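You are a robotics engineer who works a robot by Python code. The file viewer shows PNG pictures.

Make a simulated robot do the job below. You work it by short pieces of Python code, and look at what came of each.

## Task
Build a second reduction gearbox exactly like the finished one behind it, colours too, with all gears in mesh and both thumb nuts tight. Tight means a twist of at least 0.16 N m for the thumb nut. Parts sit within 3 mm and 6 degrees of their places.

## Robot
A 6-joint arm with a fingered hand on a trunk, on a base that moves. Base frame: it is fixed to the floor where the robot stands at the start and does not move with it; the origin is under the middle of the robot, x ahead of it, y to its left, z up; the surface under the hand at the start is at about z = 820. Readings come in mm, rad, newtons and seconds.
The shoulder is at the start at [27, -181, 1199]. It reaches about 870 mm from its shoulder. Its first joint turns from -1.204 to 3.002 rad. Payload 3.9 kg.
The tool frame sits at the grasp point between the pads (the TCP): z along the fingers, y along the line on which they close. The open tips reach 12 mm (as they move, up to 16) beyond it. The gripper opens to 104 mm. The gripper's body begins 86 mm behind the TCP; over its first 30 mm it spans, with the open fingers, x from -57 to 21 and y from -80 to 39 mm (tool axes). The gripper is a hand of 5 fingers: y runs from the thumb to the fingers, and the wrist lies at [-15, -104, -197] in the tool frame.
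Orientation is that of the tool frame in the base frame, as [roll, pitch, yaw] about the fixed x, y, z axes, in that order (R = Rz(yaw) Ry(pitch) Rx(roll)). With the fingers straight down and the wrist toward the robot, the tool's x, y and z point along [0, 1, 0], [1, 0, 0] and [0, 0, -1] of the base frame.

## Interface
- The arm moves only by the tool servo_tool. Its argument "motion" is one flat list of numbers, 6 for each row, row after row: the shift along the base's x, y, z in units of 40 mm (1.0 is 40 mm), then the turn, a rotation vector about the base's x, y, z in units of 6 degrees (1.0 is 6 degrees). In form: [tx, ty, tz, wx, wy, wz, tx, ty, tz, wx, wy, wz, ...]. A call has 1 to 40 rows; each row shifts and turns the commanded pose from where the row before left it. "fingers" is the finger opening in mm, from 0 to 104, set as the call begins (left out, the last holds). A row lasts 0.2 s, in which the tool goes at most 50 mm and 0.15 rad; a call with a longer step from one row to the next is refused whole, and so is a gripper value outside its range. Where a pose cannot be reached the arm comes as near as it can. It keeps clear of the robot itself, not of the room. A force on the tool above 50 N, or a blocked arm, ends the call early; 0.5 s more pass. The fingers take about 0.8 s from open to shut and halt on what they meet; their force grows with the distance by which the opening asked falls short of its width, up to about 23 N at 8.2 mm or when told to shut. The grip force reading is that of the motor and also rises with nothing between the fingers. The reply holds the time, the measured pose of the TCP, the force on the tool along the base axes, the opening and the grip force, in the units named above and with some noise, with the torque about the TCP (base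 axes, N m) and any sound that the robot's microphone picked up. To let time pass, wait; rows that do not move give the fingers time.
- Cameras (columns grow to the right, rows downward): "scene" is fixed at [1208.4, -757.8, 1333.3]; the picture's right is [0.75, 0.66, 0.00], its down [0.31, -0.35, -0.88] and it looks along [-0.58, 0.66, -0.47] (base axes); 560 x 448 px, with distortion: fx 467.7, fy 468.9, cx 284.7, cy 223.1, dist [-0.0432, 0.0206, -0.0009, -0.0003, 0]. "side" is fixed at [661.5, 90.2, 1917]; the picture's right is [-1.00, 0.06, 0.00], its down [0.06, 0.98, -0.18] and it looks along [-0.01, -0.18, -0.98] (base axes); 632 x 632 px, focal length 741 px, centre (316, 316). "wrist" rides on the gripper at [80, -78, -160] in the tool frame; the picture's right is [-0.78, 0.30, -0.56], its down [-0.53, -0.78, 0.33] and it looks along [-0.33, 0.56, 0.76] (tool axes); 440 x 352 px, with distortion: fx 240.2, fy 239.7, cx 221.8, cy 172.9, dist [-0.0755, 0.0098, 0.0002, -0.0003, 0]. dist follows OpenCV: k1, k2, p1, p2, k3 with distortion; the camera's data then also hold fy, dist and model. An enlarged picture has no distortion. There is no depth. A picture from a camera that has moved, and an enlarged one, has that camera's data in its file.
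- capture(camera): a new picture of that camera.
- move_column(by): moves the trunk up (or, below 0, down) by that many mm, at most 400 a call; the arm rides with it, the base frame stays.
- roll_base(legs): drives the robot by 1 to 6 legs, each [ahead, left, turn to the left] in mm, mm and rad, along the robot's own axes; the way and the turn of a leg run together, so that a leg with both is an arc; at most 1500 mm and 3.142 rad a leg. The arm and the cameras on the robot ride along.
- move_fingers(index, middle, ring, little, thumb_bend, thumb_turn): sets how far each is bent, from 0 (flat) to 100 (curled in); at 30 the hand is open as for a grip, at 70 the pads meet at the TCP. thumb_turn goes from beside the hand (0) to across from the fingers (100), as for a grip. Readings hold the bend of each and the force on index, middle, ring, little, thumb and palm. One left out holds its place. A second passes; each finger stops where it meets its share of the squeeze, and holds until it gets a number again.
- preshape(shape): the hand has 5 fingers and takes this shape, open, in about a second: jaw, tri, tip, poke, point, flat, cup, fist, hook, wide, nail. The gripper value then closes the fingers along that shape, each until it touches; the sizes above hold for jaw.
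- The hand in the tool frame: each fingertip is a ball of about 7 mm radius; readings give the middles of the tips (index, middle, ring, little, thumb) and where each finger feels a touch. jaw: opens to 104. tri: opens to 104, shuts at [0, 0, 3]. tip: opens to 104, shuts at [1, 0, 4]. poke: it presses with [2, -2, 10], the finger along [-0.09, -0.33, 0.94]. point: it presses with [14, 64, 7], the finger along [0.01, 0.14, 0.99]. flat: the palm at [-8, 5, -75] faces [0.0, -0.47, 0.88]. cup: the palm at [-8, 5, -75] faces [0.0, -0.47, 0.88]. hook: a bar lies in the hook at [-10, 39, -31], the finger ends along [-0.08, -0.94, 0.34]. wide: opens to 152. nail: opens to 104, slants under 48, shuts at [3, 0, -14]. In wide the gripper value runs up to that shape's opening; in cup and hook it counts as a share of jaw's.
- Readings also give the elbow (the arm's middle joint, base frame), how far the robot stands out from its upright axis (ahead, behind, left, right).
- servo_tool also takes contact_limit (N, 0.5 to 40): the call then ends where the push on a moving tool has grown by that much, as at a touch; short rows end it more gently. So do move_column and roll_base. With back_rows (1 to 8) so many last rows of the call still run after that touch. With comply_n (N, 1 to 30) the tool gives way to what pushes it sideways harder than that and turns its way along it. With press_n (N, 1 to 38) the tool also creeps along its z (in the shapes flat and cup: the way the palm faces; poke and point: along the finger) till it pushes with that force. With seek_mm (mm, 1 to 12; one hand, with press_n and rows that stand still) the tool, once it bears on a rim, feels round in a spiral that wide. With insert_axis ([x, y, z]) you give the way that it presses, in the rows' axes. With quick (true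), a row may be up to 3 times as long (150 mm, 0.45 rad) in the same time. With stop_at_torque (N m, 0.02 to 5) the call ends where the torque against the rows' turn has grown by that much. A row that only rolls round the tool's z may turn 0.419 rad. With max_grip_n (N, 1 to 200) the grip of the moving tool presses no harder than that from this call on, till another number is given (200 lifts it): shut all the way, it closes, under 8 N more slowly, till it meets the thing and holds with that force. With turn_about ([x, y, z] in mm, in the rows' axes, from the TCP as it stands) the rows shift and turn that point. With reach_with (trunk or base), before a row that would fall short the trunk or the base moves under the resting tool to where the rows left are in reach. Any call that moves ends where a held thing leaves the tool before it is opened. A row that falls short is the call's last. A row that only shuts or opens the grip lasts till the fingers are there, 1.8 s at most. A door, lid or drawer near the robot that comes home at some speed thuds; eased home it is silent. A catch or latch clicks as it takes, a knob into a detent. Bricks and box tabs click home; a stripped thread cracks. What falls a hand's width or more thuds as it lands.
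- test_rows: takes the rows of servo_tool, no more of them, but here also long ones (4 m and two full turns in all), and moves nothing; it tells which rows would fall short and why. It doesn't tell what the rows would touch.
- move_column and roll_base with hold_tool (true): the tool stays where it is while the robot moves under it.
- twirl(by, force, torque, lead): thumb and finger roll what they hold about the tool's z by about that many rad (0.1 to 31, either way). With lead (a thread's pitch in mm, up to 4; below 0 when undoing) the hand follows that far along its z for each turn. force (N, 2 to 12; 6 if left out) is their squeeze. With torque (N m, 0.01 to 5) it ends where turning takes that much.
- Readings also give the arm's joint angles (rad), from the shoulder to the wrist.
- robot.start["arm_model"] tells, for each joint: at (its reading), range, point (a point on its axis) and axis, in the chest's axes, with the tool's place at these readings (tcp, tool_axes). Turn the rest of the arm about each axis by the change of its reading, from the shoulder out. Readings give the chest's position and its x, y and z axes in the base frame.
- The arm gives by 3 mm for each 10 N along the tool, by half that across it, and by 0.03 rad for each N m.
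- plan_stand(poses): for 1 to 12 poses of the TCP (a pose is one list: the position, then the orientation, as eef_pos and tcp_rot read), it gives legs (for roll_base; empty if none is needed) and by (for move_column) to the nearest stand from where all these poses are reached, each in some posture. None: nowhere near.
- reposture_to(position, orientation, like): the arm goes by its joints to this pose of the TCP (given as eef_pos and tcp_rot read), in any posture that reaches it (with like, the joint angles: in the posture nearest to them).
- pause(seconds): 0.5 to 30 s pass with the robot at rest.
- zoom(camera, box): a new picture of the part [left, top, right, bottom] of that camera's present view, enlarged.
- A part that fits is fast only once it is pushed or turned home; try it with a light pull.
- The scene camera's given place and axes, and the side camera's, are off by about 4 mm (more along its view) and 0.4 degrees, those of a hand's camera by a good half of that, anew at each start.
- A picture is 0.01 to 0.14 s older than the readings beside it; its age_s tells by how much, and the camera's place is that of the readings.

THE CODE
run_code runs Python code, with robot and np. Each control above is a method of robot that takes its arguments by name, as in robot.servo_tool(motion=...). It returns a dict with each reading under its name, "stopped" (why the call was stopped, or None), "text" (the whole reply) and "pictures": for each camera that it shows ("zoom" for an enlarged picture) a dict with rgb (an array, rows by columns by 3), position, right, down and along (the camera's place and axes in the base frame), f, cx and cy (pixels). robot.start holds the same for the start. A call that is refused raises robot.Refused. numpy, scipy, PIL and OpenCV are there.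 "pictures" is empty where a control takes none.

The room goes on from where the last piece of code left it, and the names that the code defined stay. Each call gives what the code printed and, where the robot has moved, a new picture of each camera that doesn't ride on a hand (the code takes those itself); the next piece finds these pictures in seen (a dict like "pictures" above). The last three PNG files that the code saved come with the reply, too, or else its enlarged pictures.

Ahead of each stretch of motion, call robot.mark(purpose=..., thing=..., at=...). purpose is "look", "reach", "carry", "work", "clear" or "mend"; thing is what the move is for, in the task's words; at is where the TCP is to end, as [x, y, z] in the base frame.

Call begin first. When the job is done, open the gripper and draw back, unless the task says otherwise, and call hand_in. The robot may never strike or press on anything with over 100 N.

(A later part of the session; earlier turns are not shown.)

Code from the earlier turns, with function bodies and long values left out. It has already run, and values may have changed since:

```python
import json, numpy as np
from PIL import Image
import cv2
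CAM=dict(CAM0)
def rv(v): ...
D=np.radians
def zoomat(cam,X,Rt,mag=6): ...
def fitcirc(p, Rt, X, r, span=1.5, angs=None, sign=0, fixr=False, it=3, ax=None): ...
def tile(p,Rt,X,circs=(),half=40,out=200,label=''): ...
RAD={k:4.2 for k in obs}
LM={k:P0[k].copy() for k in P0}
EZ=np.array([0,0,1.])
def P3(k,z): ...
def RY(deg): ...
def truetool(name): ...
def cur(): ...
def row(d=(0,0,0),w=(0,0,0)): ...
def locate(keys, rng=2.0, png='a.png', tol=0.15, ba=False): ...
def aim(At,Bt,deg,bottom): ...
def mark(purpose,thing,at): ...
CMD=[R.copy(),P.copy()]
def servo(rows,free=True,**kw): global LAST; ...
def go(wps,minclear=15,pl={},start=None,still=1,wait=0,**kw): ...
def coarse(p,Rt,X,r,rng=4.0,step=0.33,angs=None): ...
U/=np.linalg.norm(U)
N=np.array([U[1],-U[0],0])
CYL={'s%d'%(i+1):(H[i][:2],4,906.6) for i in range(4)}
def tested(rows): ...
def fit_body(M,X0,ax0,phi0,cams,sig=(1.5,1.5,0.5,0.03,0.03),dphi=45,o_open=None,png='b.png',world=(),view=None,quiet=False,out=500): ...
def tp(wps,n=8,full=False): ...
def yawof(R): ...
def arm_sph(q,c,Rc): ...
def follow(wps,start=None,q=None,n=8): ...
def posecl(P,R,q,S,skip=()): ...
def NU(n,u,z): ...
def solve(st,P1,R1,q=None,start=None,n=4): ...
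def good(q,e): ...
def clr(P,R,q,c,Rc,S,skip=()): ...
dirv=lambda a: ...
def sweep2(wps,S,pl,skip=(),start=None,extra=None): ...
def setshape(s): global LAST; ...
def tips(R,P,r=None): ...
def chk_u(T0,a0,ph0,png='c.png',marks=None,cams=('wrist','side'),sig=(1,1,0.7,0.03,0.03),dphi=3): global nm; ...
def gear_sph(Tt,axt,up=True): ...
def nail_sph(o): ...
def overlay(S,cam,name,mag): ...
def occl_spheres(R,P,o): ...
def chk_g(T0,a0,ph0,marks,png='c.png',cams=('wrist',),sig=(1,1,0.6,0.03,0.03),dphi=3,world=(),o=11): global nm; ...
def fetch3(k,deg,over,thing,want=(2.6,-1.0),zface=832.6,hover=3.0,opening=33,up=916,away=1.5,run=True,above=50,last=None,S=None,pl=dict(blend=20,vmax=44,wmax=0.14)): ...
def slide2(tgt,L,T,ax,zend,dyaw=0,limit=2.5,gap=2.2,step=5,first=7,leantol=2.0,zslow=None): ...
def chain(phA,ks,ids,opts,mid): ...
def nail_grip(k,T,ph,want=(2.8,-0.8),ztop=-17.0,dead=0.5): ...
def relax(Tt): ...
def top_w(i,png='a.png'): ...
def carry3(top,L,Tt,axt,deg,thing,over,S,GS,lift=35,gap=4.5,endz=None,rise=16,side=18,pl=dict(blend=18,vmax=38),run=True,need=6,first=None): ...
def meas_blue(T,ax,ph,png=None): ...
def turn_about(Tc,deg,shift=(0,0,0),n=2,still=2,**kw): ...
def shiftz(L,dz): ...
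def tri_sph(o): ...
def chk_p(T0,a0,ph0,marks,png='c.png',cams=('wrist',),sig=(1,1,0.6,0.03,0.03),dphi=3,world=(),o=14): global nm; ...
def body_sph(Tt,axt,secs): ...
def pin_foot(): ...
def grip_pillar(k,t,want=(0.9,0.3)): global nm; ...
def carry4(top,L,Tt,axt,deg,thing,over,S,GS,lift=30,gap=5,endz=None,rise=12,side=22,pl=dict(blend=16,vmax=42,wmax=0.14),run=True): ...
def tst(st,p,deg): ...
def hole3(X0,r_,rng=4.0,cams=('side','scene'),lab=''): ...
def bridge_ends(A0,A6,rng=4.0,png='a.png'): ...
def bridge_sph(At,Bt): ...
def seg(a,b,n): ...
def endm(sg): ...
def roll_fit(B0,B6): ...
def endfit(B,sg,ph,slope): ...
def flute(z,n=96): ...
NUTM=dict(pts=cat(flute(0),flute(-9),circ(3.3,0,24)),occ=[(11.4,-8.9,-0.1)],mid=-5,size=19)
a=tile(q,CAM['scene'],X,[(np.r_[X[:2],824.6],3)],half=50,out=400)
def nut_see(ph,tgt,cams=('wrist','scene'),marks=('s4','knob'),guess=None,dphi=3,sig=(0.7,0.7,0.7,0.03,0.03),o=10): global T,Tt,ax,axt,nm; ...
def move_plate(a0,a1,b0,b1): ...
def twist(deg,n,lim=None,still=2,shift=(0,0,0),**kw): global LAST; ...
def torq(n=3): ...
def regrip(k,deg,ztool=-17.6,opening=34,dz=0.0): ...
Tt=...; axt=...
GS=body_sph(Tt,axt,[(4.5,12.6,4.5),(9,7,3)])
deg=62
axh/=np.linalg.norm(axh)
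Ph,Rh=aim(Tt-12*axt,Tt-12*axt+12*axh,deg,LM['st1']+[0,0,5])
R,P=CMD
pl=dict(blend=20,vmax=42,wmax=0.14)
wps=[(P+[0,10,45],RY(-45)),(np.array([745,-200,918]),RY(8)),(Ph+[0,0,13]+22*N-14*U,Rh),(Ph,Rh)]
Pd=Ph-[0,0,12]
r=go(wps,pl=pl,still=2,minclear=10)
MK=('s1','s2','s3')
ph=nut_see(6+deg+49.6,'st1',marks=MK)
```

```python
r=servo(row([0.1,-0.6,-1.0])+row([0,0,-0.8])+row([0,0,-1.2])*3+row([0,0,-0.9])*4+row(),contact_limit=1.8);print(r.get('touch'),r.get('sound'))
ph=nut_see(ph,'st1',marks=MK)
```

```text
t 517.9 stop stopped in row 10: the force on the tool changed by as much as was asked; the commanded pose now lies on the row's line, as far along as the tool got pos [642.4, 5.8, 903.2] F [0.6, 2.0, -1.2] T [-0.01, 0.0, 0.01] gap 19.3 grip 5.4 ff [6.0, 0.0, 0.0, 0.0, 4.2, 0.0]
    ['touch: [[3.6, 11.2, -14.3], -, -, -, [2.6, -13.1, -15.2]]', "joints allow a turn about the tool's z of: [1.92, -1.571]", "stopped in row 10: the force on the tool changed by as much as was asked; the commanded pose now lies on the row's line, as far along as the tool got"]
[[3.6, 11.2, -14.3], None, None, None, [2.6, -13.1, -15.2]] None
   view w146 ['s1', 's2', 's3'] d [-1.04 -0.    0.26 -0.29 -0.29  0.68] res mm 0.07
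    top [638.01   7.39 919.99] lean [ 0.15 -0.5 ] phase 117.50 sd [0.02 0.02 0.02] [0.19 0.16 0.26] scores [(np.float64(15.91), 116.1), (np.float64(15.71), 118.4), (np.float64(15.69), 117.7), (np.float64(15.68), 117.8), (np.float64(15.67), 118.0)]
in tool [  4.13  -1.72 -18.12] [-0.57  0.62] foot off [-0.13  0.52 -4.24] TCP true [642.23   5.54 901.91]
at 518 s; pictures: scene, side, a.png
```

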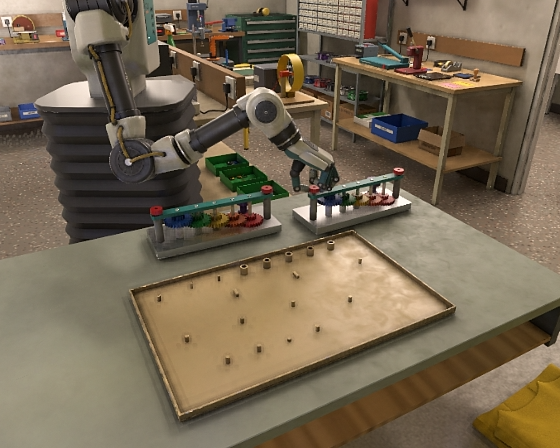

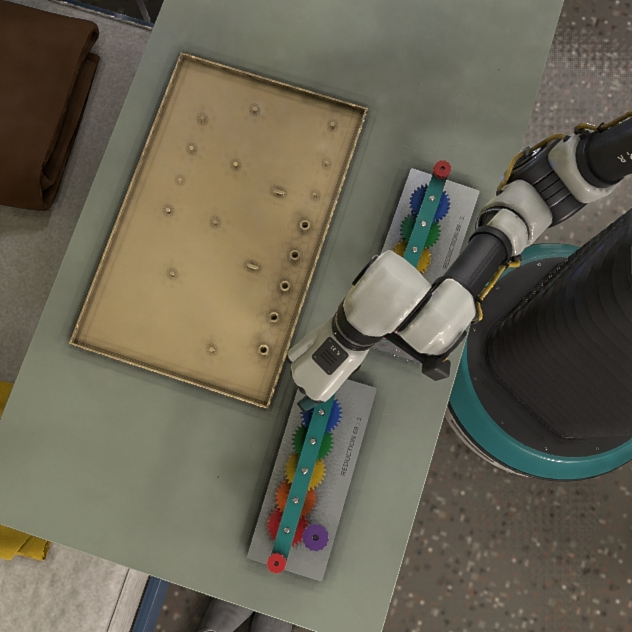

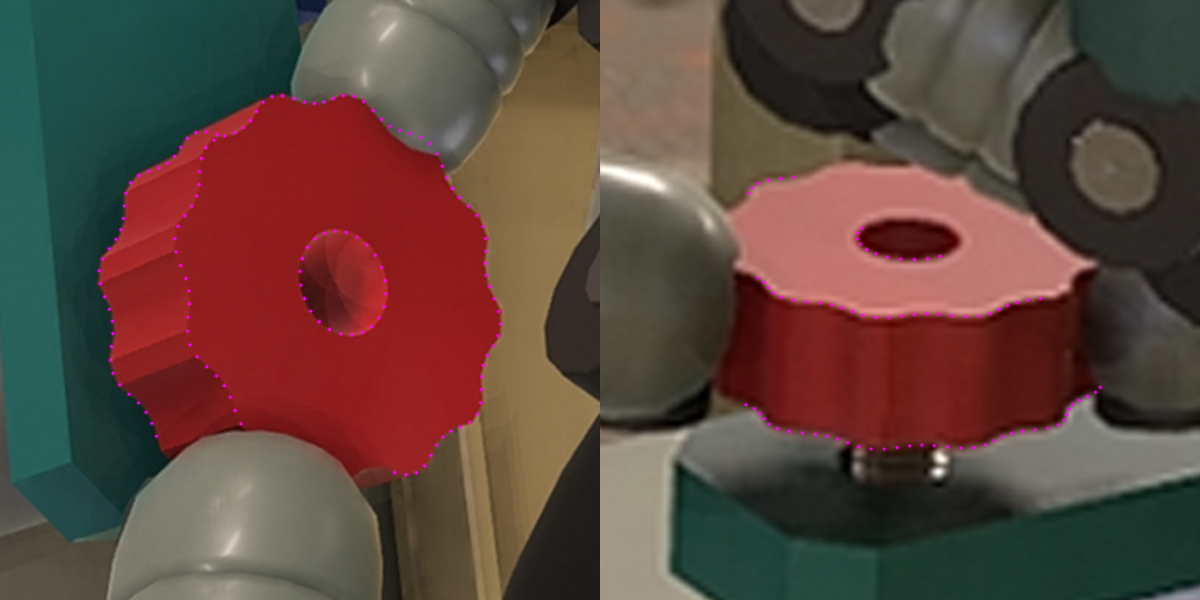

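```python
mark('work','thumb nut',cur()[1]-[0,0,3.6])
r=robot.twirl(by=10,lead=1.0,force=5);LAST=r;CMD[0],CMD[1]=cur();print(r['text'])
ph=nut_see(15,'st1',marks=MK,guess=np.r_[LM['st1'][:2],918.4],dphi=15,sig=(0.3,0.3,1.0,0.005,0.005),o=14);print(yawof(CMD[0]))
```

```text
clock: 551.9
eef_pos: [641.6, 5.0, 901.5]
tcp_rot: [3.126, 0.001, 2.285]
ft_force: [-0.4, -0.3, 0.7]
ft_torque: [-0.01, 0.0, -0.01]
finger_gap: 26.2
grasp_force: 0.1
shape: nail
bend: [71.0, 94.0, 96.0, 98.0, 50.0, 100.0]
finger forces: [0.0, 0.0, 0.0, 0.1, 0.0, 0.0]
fingertips: [[7.9, 20.2, -12.9], [-8.3, -3.2, -48.9], [-24.9, -6.2, -57.5], [-36.4, -7.3, -64.4], [-2.7, -21.2, -15.1]]
joint angles: [0.14, 0.295, 0.0, 1.957, 0.255, -1.407, 0.105]
elbow: [329.7, -234.0, 977.1]
trunk travel left (down, up): [-389.0, 68.0]
robot x, y, heading: [86.0, -78.0, 0.71]
stands out: [537.0, 312.0, 284.0, 364.0]
chest position: [67.0, -95.0, 1285.2]
chest axes: [[0.7583, 0.6518, -0.0141], [-0.6518, 0.7584, 0.0026], [0.0124, 0.0072, 0.9999]]
fingers rolled: 9.966
strokes: 17
   view w147 ['s1', 's2', 's3'] d [-0.19 -0.63  0.09  0.19  0.42  2.2 ] res mm 0.20
    top [638.04   7.53 917.94] lean [ 0.09 -0.7 ] phase 13.27 sd [0.02 0.02 0.02] [0.16 0.12 0.23] scores [(np.float64(15.75), 13.5), (np.float64(15.74), 13.4), (np.float64(15.72), 12.8), (np.float64(15.64), 13.4), (np.float64(15.5), 13.5)]
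in tool [  4.51  -1.07 -17.42] [-0.7   0.43] foot off [-0.09  0.7  -6.28] TCP true [642.02   4.96 900.55]
61.516603522289756
at 552 s; pictures: scene, side, a.png
```

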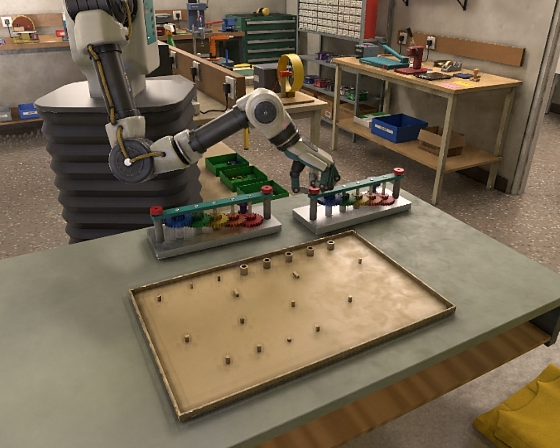

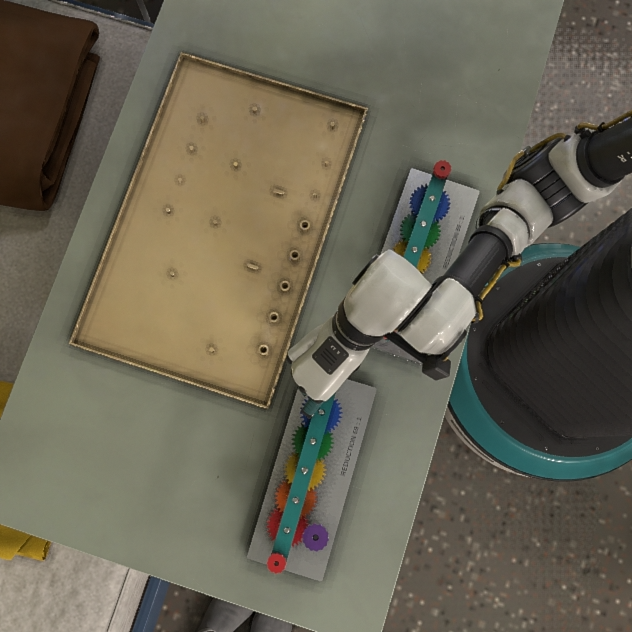

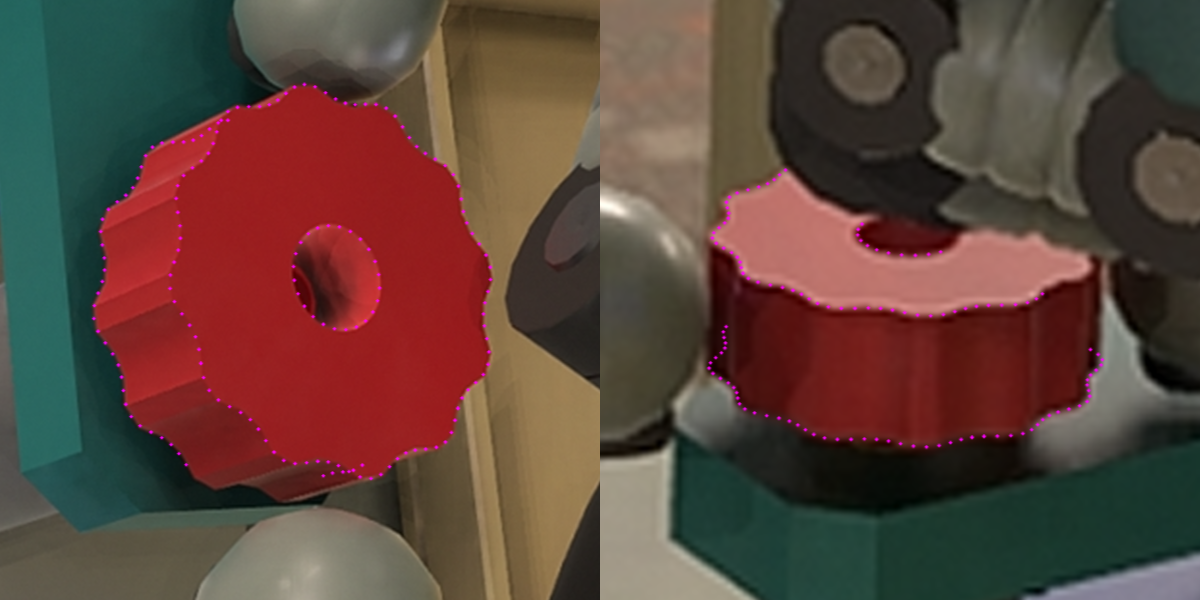

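```python
try:
    r=robot.twirl(by=7.2,lead=1.25,force=8,torque=0.07)
except robot.Refused as e:
    print('refused',e);r=robot.pause(seconds=0.5)
LAST=r;CMD[0],CMD[1]=cur();print(r['text'])
ph=nut_see(15,'st1',marks=MK,guess=np.r_[LM['st1'][:2],916.7],dphi=15,sig=(0.3,0.3,0.7,0.005,0.005),o=14);print(yawof(CMD[0]))
```

```text
clock: 582.2
eef_pos: [641.2, 3.8, 899.6]
tcp_rot: [3.126, 0.001, 2.285]
ft_force: [-0.2, 0.3, -0.8]
mean force: [0.73, -0.12, 0.24]
ft_torque: [-0.05, -0.01, -0.02]
finger_gap: 27.1
grasp_force: 0.0
shape: nail
bend: [71.0, 95.0, 96.0, 97.0, 50.0, 100.0]
finger forces: [0.1, 0.0, 0.0, 0.0, 0.0, 0.0]
fingertips: [[6.4, 20.6, -13.6], [-8.0, -3.4, -49.8], [-24.9, -6.2, -57.5], [-36.6, -5.6, -64.8], [-2.7, -21.2, -15.1]]
joint angles: [0.138, 0.293, 0.0, 1.953, 0.255, -1.403, 0.103]
elbow: [329.7, -234.0, 977.1]
trunk travel left (down, up): [-389.0, 68.0]
robot x, y, heading: [86.0, -78.0, 0.71]
stands out: [538.0, 312.0, 284.0, 364.0]
chest position: [67.0, -95.0, 1285.2]
chest axes: [[0.7582, 0.6518, -0.0141], [-0.6518, 0.7583, 0.0026], [0.0124, 0.0072, 0.9999]]
fingers rolled: 7.191
strokes: 14
   view w148 ['s1', 's2', 's3'] d [ 0.04 -0.02  0.35 -0.33  0.49  1.3 ] res mm 0.12
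    top [637.99   7.5  916.38] lean [ 0.08 -0.22] phase 4.68 sd [0.02 0.02 0.02] [0.14 0.12 0.22] scores [(np.float64(16.0), 4.7), (np.float64(15.99), 4.3), (np.float64(15.89), 34.4), (np.float64(15.88), 4.9), (np.float64(15.88), 4.5)]
in tool [  4.4   -1.28 -17.09] [-0.3   0.74] foot off [-0.15  0.56 -7.85] TCP true [642.04   5.15 899.32]
61.484834513053556
at 582 s; pictures: scene, side, a.png
```

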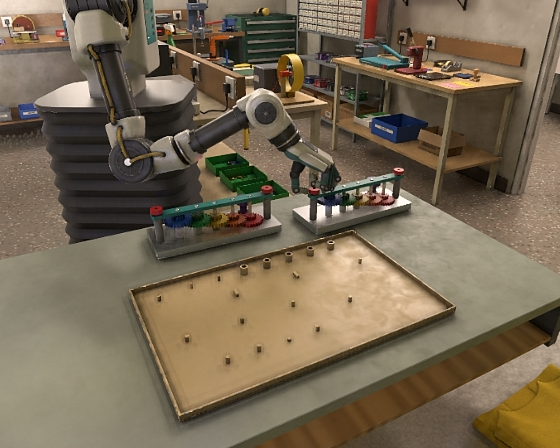

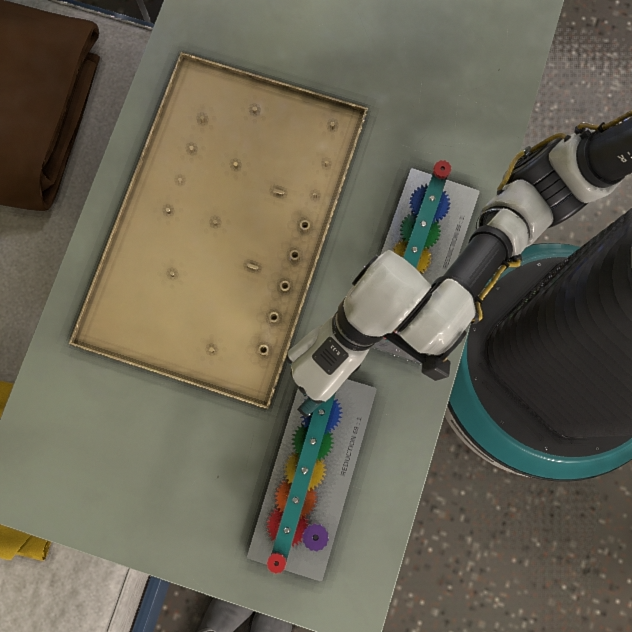

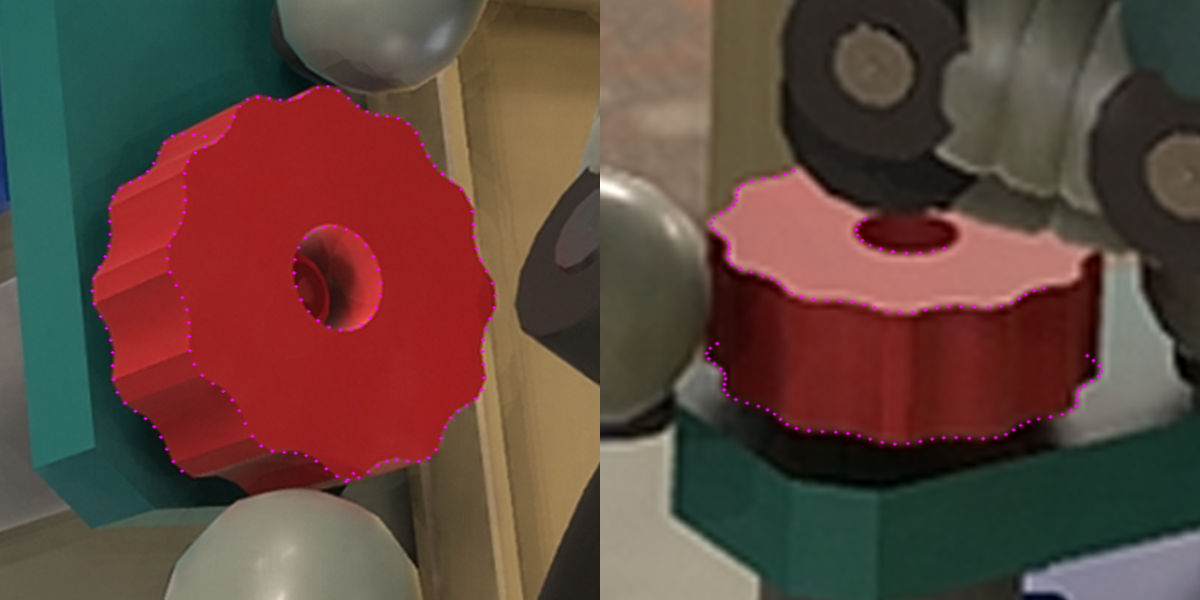

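```python
R,P=CMD;c=R@np.array([Tt[0],Tt[1],0]);Q=rv([0,0,D(8.7)])
d=c-Q@R@np.array([3.3,-1.0,0])+[0,0,-0.4];print(d)
r=servo(row(d/2,[0,0,D(4.35)])*2+row(),fingers=31)
r=servo(row()*5,fingers=0,max_grip_n=21);print(r['fingertips'],r.get('touch'))
ph=nut_see(ph,'st1',marks=MK,guess=np.r_[LM['st1'][:2],916.4],dphi=5,sig=(0.4,0.4,0.3,0.005,0.005),o=9)
y0=yawof(cur()[0])
if np.linalg.norm(r['mean force'])<6:
    r=twist(40,10,lim=0.23)
    ph=nut_see(ph-max(0,y0-yawof(cur()[0])-8),'st1',marks=MK,guess=np.r_[LM['st1'][:2],916.3],dphi=12,sig=(0.4,0.4,0.3,0.005,0.005),o=9)
```

```text
[-0.69  1.11 -0.41]
t 583.0 stop None pos [640.7, 5.1, 899.2] F [-0.2, 0.0, 0.1] T [-0.02, 0.02, 0.0] gap 30.6 grip 0.1 ff [0.1, 0.0, 0.1, 0.0, 0.1, 0.0]
    ["joints allow a turn about the tool's z of: [2.094, -1.571]"]
    meas-cmd [ 0.92 -0.56 -0.17] [-2.42  0.41 -0.43]
t 584.9 stop None pos [640.3, 5.2, 899.1] F [0.5, -1.7, 0.0] T [0.04, 0.0, 0.03] gap 16.5 grip 20.7 ff [22.2, 0.0, 0.0, 0.0, 21.3, 0.0]
    ['mean force: [0.99, -0.18, 0.09]', 'touch: [[3.9, 12.1, -13.1], -, -, -, [1.7, -13.3, -15.5]]', "joints allow a turn about the tool's z of: [2.094, -1.571]"]
    meas-cmd [ 0.32 -0.35 -0.17] [-0.29  1.54 -0.96]
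[[2.8, 15.0, -13.1], [-7.5, -2.8, -58.6], [-25.2, -5.5, -64.1], [-36.2, -6.3, -69.7], [2.0, -17.0, -14.8]] [[3.9, 12.1, -13.1], None, None, None, [1.7, -13.3, -15.5]]
   view w149 ['s1', 's2', 's3'] d [-0.95 -1.27  0.11  0.32  0.02  1.59] res mm 0.19
    top [638.04   7.5  916.41] lean [-0.   -0.31] phase 7.33 sd [0.02 0.02 0.02] [0.17 0.13 0.27] scores [(np.float64(15.94), 7.7), (np.float64(15.92), 7.6), (np.float64(15.9), 7.6), (np.float64(15.85), 7.5), (np.float64(15.79), 7.2)]
in tool [  3.44  -1.51 -17.84] [-0.21  0.53] foot off [-0.07  0.59 -7.82] TCP true [641.79   6.59 898.6 ]
yaw 30.4 Tz 0.06 about nut 0.063 F tool [0.32 0.76 0.13] gap 16.4 [22.4, 0.1, 0.0, 0.0, 21.9, 0.0] tips [2.8, 15.0, -13.1] [3.3, -17.4, -14.5] [[3.0, 11.6, -12.4], None, None, None, [2.4, -13.4, -14.7]] None None
   view w150 ['s1', 's2', 's3'] d [ 0.66 -0.2   0.19 -0.21  0.65  1.98] res mm 0.17
    top [638.06   7.37 916.27] lean [ 0.15 -0.11] phase -32.60 sd [0.03 0.02 0.03] [0.2  0.21 0.29] scores [(np.float64(15.43), -33.3), (np.float64(15.43), -33.7), (np.float64(15.42), -32.9), (np.float64(15.4), -34.1), (np.float64(15.32), -34.3)]
in tool [  3.77  -1.37 -17.71] [-0.12  0.94] foot off [-0.09  0.41 -7.96] TCP true [640.29   3.94 898.58]
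at 587 s; pictures: scene, side, a.png
```

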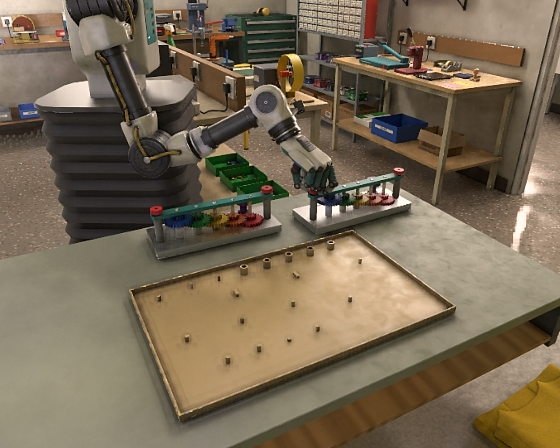

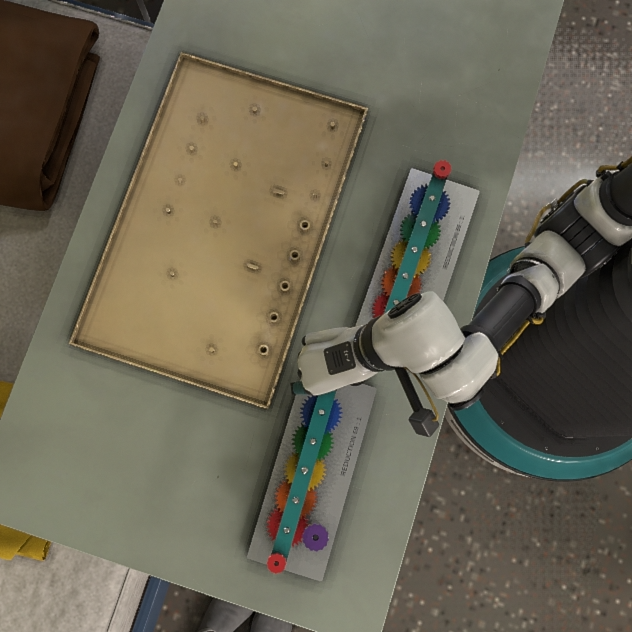

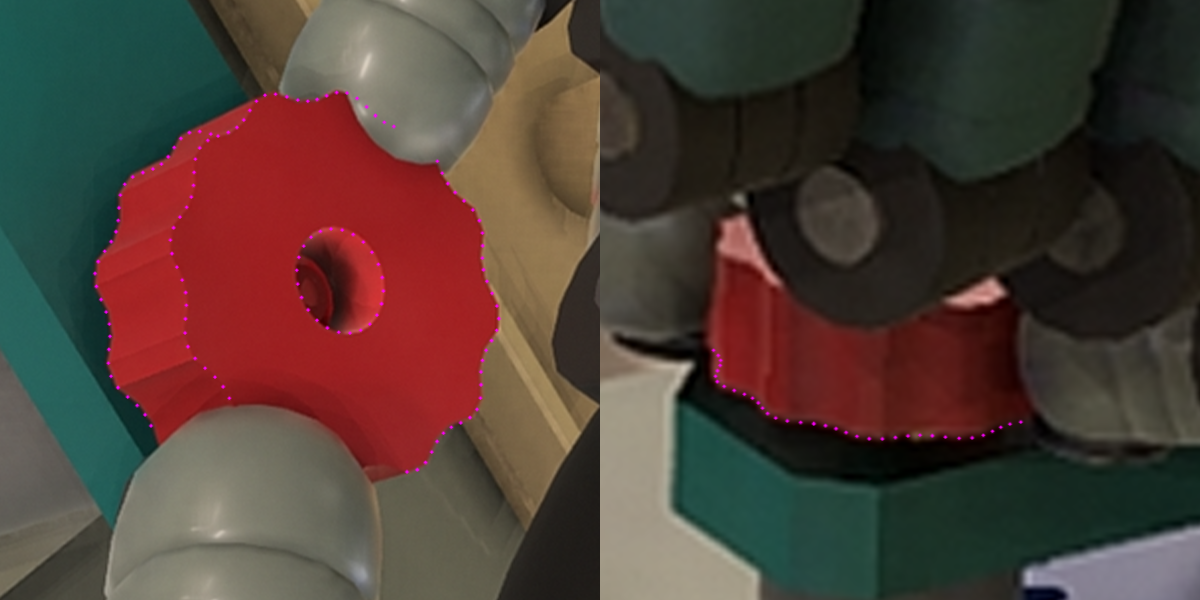

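```python
tested(row(w=[0,0,-D(4)])*16);sweep2([(CMD[1],RY(-32))],nail_sph(10),pl,skip=['st1'])
y0=yawof(cur()[0])
r=twist(60,15,lim=0.18)
torq(2)
ph=nut_see(ph-max(0,y0-yawof(cur()[0])-5),'st1',marks=MK,guess=np.r_[LM['st1'][:2]+[0,0.4],916.1],dphi=10,sig=(0.4,0.4,0.3,0.005,0.005),o=9)
```

```text
12 hand (0.7, 'bb1', 7, 9) arm (97.3, 'model', 14, 0) qmin [ 0.18 -0.08  1.44 -0.75 -1.85  0.51] qmax [ 0.44  0.08  1.87 -0.26 -1.47  1.44] dq 0.11 every row is in reach
yaw -29.8 Tz 0.1 about nut 0.100 F tool [ 1.08 -0.47 -0.12] gap 16.4 [22.1, 0.1, 0.1, 0.0, 22.4, 0.0] tips [2.8, 15.0, -13.1] [2.1, -16.6, -14.9] [[3.5, 12.9, -13.9], None, None, None, [3.1, -12.8, -15.6]] None None
Tz [0.04, 0.07] 0.055
   view w151 ['s3'] d [ 1.08 -0.5   1.24  0.26  0.68  0.12] res mm 0.01
    top [638.12   7.3  915.98] lean [-0.02 -0.08] phase -89.84 sd [0.02 0.04 0.05] [0.18 0.21 0.3 ] scores [(np.float64(13.46), -90.0), (np.float64(13.43), -90.0), (np.float64(13.4), -90.2), (np.float64(13.29), -90.9), (np.float64(13.22), -91.0)]
in tool [  3.87  -1.44 -17.74] [-0.14  1.  ] foot off [ 0.01  0.34 -8.25] TCP true [636.24   3.48 898.27]
at 592 s; pictures: scene, side, a.png
```

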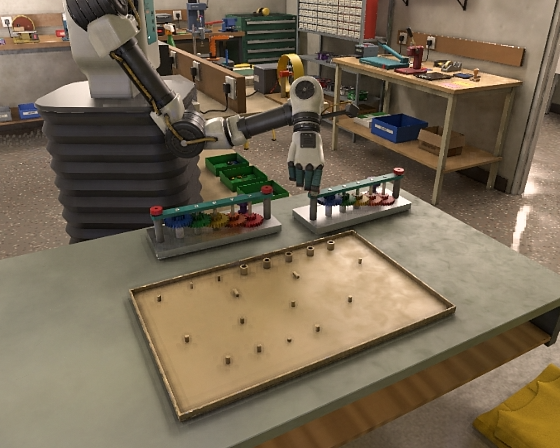

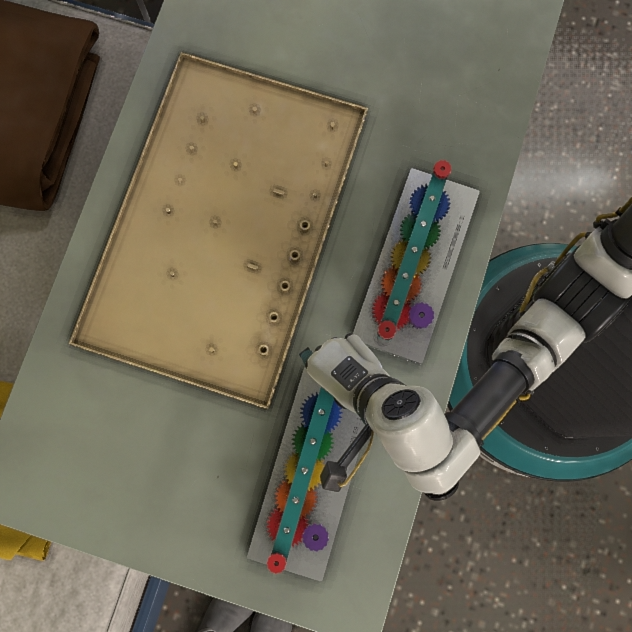

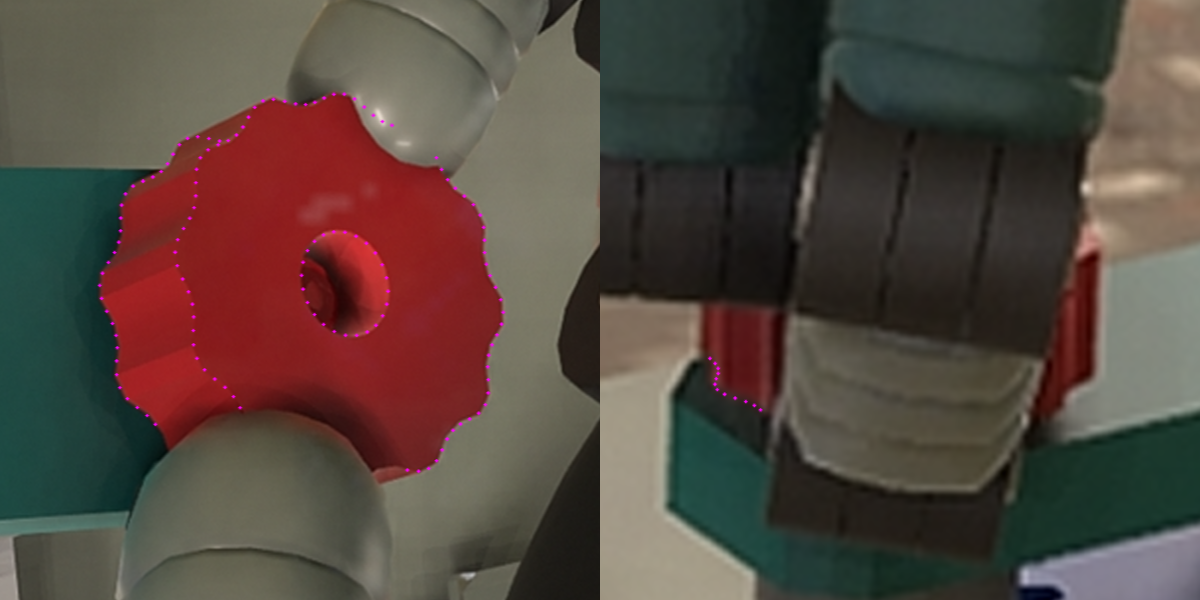

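```python
r=regrip('st1',(ph+15+20.56)%30+60,ztool=-17.3,dz=0.2)
ph=nut_see(ph,'st1',marks=MK,guess=np.r_[LM['st1'][:2]+[0,0.4],916.1],dphi=5,sig=(0.4,0.4,0.3,0.005,0.005),o=17)
p=zoomat('scene',LM['st1'],CAM['scene']);Image.fromarray(tile(p,CAM['scene'],LM['st1']-[0,0,8],half=90,out=600)).save('b.png')
```

```text
go [4.5  2.35 0.61]
t 596.3 stop None pos [639.3, 5.7, 900.7] F [1.0, 0.1, 0.3] T [0.01, -0.01, 0.0] gap 34.4 grip 0.1 ff [0.0, 0.0, 0.0, 0.1, 0.0, 0.1]
    ['mean force: [-0.17, 0.03, 0.06]', "joints allow a turn about the tool's z of: [1.92, -1.571]"]
    meas-cmd [-0.73 -1.38  0.79] [1.39 1.75 2.76]
   rows 18 margin 0.21 clear 55 off [-0.73 -1.38  0.79] [1.39 1.75 2.76]
[[1.9, 23.4, -14.5], [-8.8, -3.8, -46.6], [-25.6, -7.1, -55.4], [-35.9, -7.7, -61.9], [2.3, -24.8, -15.0]] None
   view w152 ['s2', 's3'] d [ 0.38 -0.64  0.42  0.01  0.61  0.76] res mm 0.10
    top [638.06   7.57 916.19] lean [ 0.14 -0.5 ] phase -89.48 sd [0.02 0.02 0.02] [0.14 0.11 0.22] scores [(np.float64(15.8), -90.0), (np.float64(15.79), -89.9), (np.float64(15.74), -89.5), (np.float64(15.68), -89.4), (np.float64(15.67), -89.6)]
in tool [  2.29  -1.45 -16.6 ] [-0.32 -0.22] foot off [-0.08  0.7  -8.04] TCP true [640.69   7.02 899.58]
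at 596 s; pictures: scene, side, a.png, b.png
```

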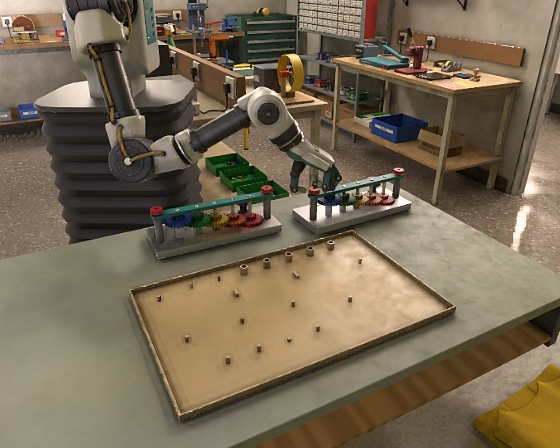

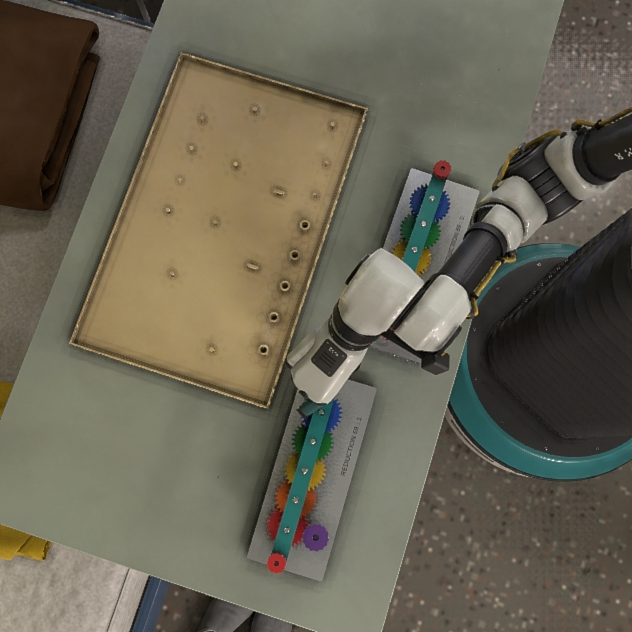

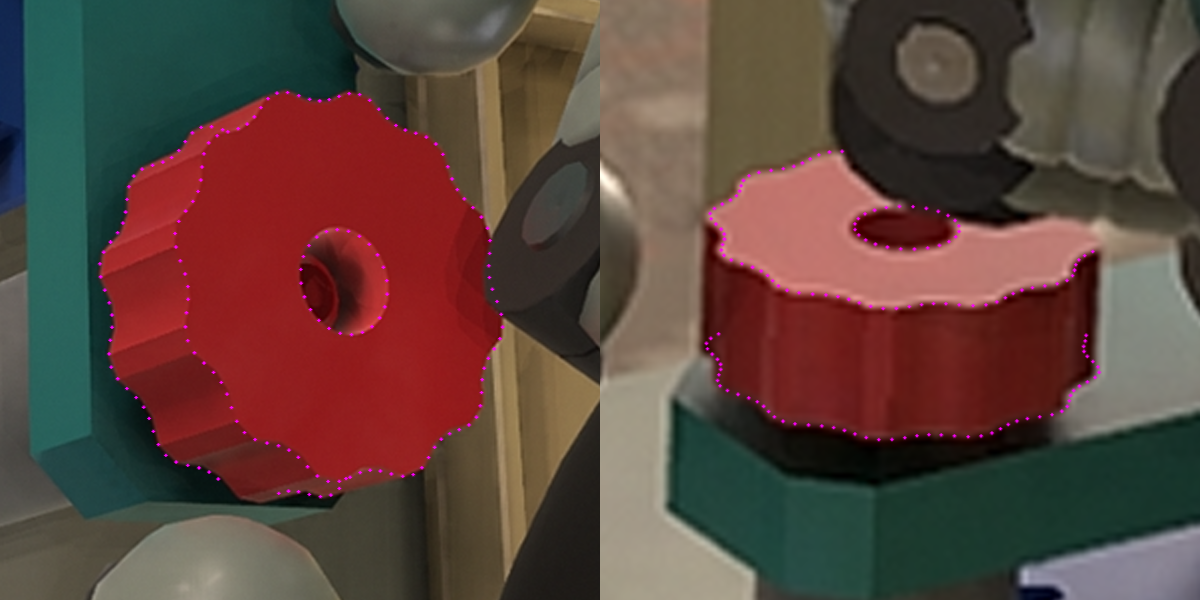

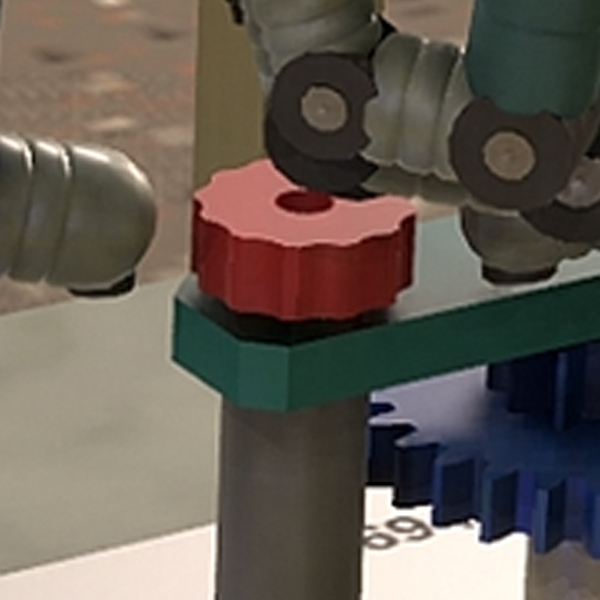

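```python
R,P=CMD
r=servo(row(-0.5*R[:,0]+[0,0,-0.6])+row()*4,fingers=0,max_grip_n=21);print(r['fingertips'],r.get('touch'))
ph=nut_see(ph,'st1',marks=MK,guess=np.r_[LM['st1'][:2]+[0,0.4],916.2],dphi=3,sig=(0.4,0.4,0.3,0.005,0.005),o=9)
y0=yawof(cur()[0])
if np.linalg.norm(r['mean force'])<6:
    r=twist(95,27,lim=0.23)
    torq(2)
    ph=nut_see(ph-max(0,y0-yawof(cur()[0])-10),'st1',marks=MK,guess=np.r_[LM['st1'][:2]+[0,0.4],916.0],dphi=10,sig=(0.4,0.4,0.3,0.005,0.005),o=9)
```

```text
t 598.2 stop None pos [641.6, 6.7, 901.2] F [-0.9, 0.0, 1.8] T [0.0, 0.02, 0.02] gap 17.7 grip 21.2 ff [18.5, 0.0, 0.1, 0.0, 19.4, 0.0]
    ['mean force: [-0.88, -0.29, 0.64]', 'touch: [[-0.4, 10.6, -8.8], -, -, -, [0.8, -12.7, -10.9]]', "joints allow a turn about the tool's z of: [1.92, -1.571]"]
    meas-cmd [ 0.94 -0.08  1.59] [0.8  0.47 2.41]
[[2.8, 16.0, -13.3], [-9.0, -4.3, -56.7], [-24.0, -6.4, -64.1], [-36.4, -8.0, -69.1], [3.0, -17.8, -14.7]] [[-0.4, 10.6, -8.8], None, None, None, [0.8, -12.7, -10.9]]
   view w153 ['s1', 's2', 's3'] d [-0.11 -0.3  -0.14  0.16  0.44  1.73] res mm 0.18
    top [638.02   7.49 916.18] lean [-0.   -0.38] phase -90.04 sd [0.02 0.02 0.02] [0.15 0.13 0.26] scores [(np.float64(15.91), -90.2), (np.float64(15.88), -90.0), (np.float64(15.8), -90.2), (np.float64(15.77), -90.3), (np.float64(15.73), -89.9)]
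in tool [  2.62  -1.91 -16.29] [-0.18 -0.17] foot off [-0.09  0.59 -8.04] TCP true [641.23   7.04 899.9 ]
yaw -23.0 Tz 0.23 about nut 0.227 F tool [-0.47 -0.79  0.8 ] gap 18.0 [18.5, 0.0, 0.0, 0.0, 20.0, 0.0] tips [2.8, 16.0, -13.3] [3.5, -19.5, -13.1] [[2.5, 11.2, -8.9], None, None, None, [4.4, -13.0, -11.5]] stopped in row 26: the torque grew by the amount asked; the commanded pose is now the measured one None
Tz [0.24, 0.22] 0.23
   view w154 ['s3'] d [ 1.28 -0.12  1.08  0.08  0.72  0.02] res mm 0.01
    top [638.2    7.28 916.03] lean [ 0.06 -0.04] phase -168.80 sd [0.03 0.03 0.04] [0.18 0.21 0.3 ] scores [(np.float64(14.1), -170.1), (np.float64(14.07), -170.0), (np.float64(14.04), -169.8), (np.float64(13.95), -169.5), (np.float64(13.87), -168.7)]
in tool [  4.43  -2.18 -16.22] [-0.19  0.28] foot off [ 0.08  0.31 -8.2 ] TCP true [636.73   2.49 899.83]
at 607 s; pictures: scene, side, a.png
```

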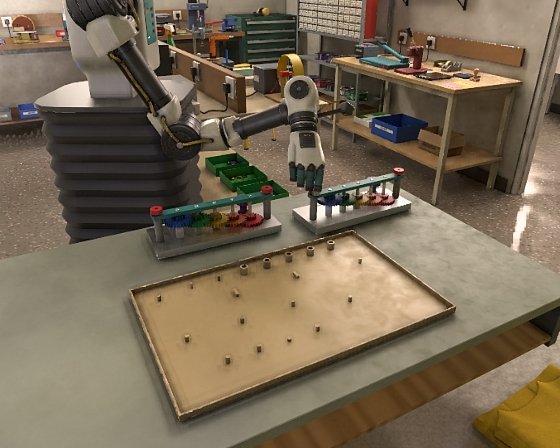

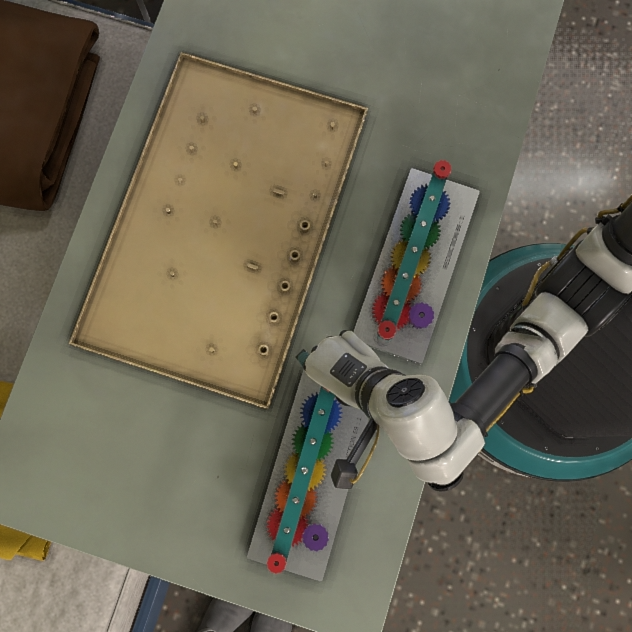

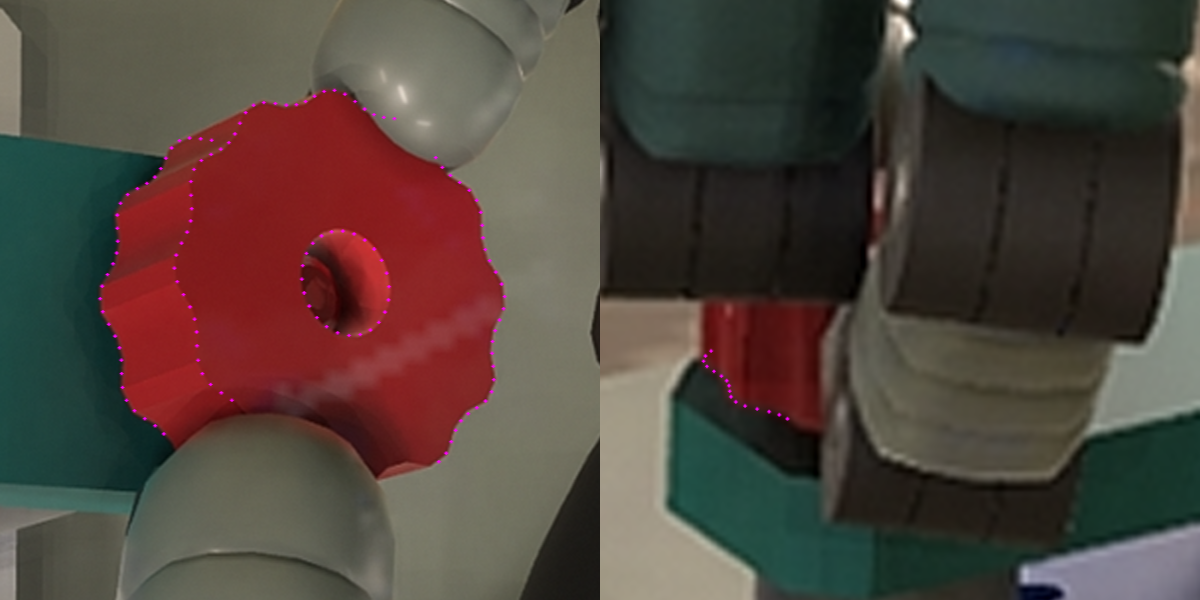

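```python
CYL['n1']=(LM['st1'][:2],12.6,916.3);CYL.pop('st1',None)
R,P=CMD;pl=dict(blend=25,vmax=40,wmax=0.12)
E=np.array([640,-110,1020.]);wps=[(P+[0,0,55],R),(E,RY(-15))]
sweep2(wps,nail_sph(22),pl)
mark('clear','thumb nut',E)
r=go(wps,pl=pl,wait=3,still=1,fingers=44,minclear=10);print(r.get('sound'))
p=robot.zoom(camera='scene',box=[290,150,420,254])['pictures']['zoom'];a=cv2.resize(p['rgb'],None,fx=2,fy=2,interpolation=cv2.INTER_CUBIC)
Image.fromarray(a).save('a.png')
p=robot.zoom(camera='side',box=[200,360,430,590])['pictures']['zoom'];Image.fromarray(cv2.resize(p['rgb'],None,fx=1.6,fy=1.6,interpolation=cv2.INTER_CUBIC)).save('b.png')
```

```text
8 hand (8.6, 'n1', 7, 0) arm (73.3, 'model', 12, 7) qmin [ 0.35 -0.09  1.54 -0.76 -2.12  0.99] qmax [ 0.44  0.28  2.03 -0.41 -1.79  1.28] dq 0.12 would fall short: row 6, 7 (row 6: joint 5 at its end (1 is at the shoulder); short by 32.0 mm and 0.035 rad; another posture of the arm reaches the last pose; 
Traceback (most recent call last):
  File "code247", line 6, in <module>
    r=go(wps,pl=pl,wait=3,still=1,fingers=44,minclear=10);print(r.get('sound'))
  File "code50", line 17, in go
    if cm<minclear or not t.startswith('every row'): raise RuntimeError('path: margin %s clear %s err %s %s'%(mm,cm,em,t))
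                                                     ^^^^^^^^^^^^^^^^^^^^^^^^^^^^^^^^^^^^^^^^^^^^^^^^^^^^^^^^^^^^^^^^^^^^^
RuntimeError: path: margin -0.12 clear 73 err 0.1 would fall short: row 9, 10 (row 9: joint 5 at its end (1 is at the shoulder); short by 32.0 mm and 0.035 rad; another posture of the arm reaches the last pose; with reach_with the robot looks for a place from which the rows are in reach)
at 607 s; pictures: scene, side
```

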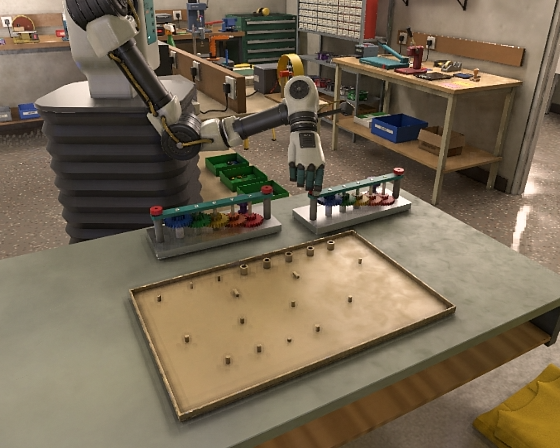

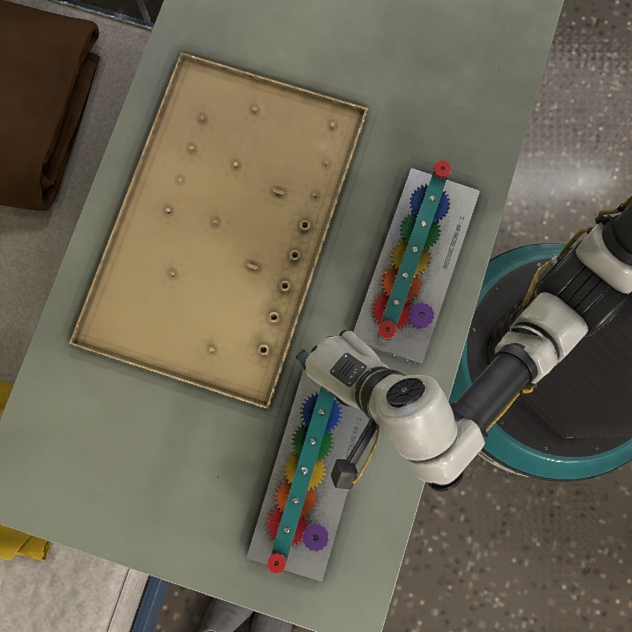

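```python
R,P=CMD
E=np.array([700,-120,1000.]);wps=[(P+[0,0,48],R),(E,RY(-5))]
sweep2(wps,nail_sph(22),pl)
mark('clear','thumb nut',E)
r=go(wps,pl=pl,wait=3,still=1,fingers=44,minclear=10);print(r.get('sound'))
p=robot.zoom(camera='scene',box=[290,150,420,254])['pictures']['zoom'];a=cv2.resize(p['rgb'],None,fx=2,fy=2,interpolation=cv2.INTER_CUBIC)
Image.fromarray(a).save('a.png')
p=robot.zoom(camera='side',box=[200,360,430,590])['pictures']['zoom'];Image.fromarray(cv2.resize(p['rgb'],None,fx=1.6,fy=1.6,interpolation=cv2.INTER_CUBIC)).save('b.png')
p=robot.zoom(camera='scene',box=[140,165,290,285])['pictures']['zoom'];Image.fromarray(cv2.resize(p['rgb'],None,fx=2,fy=2,interpolation=cv2.INTER_CUBIC)).save('c.png')
```

```text
9 hand (8.5, 'n1', 7, 0) arm (55.8, 'model', 12, 8) qmin [ 0.33 -0.09  1.54 -0.76 -1.93  1.  ] qmax [ 0.44  0.45  1.91 -0.14 -1.79  1.28] dq 0.16 every row is in reach
t 610.8 stop None pos [697.9, -119.5, 999.6] F [-0.2, -0.2, -0.3] T [-0.03, -0.04, -0.03] gap 44.3 grip 0.1 ff [0.1, 0.0, 0.1, 0.1, 0.0, 0.0]
    ["joints allow a turn about the tool's z of: [0.175, -0.873]"]
    meas-cmd [-1.4   0.69  0.06] [-1.25  0.84 -7.39]
   rows 13 margin 0.08 clear 56 off [-1.4   0.69  0.06] [-1.25  0.84 -7.39]
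None
at 611 s; pictures: scene, side, a.png, b.png, c.png
```

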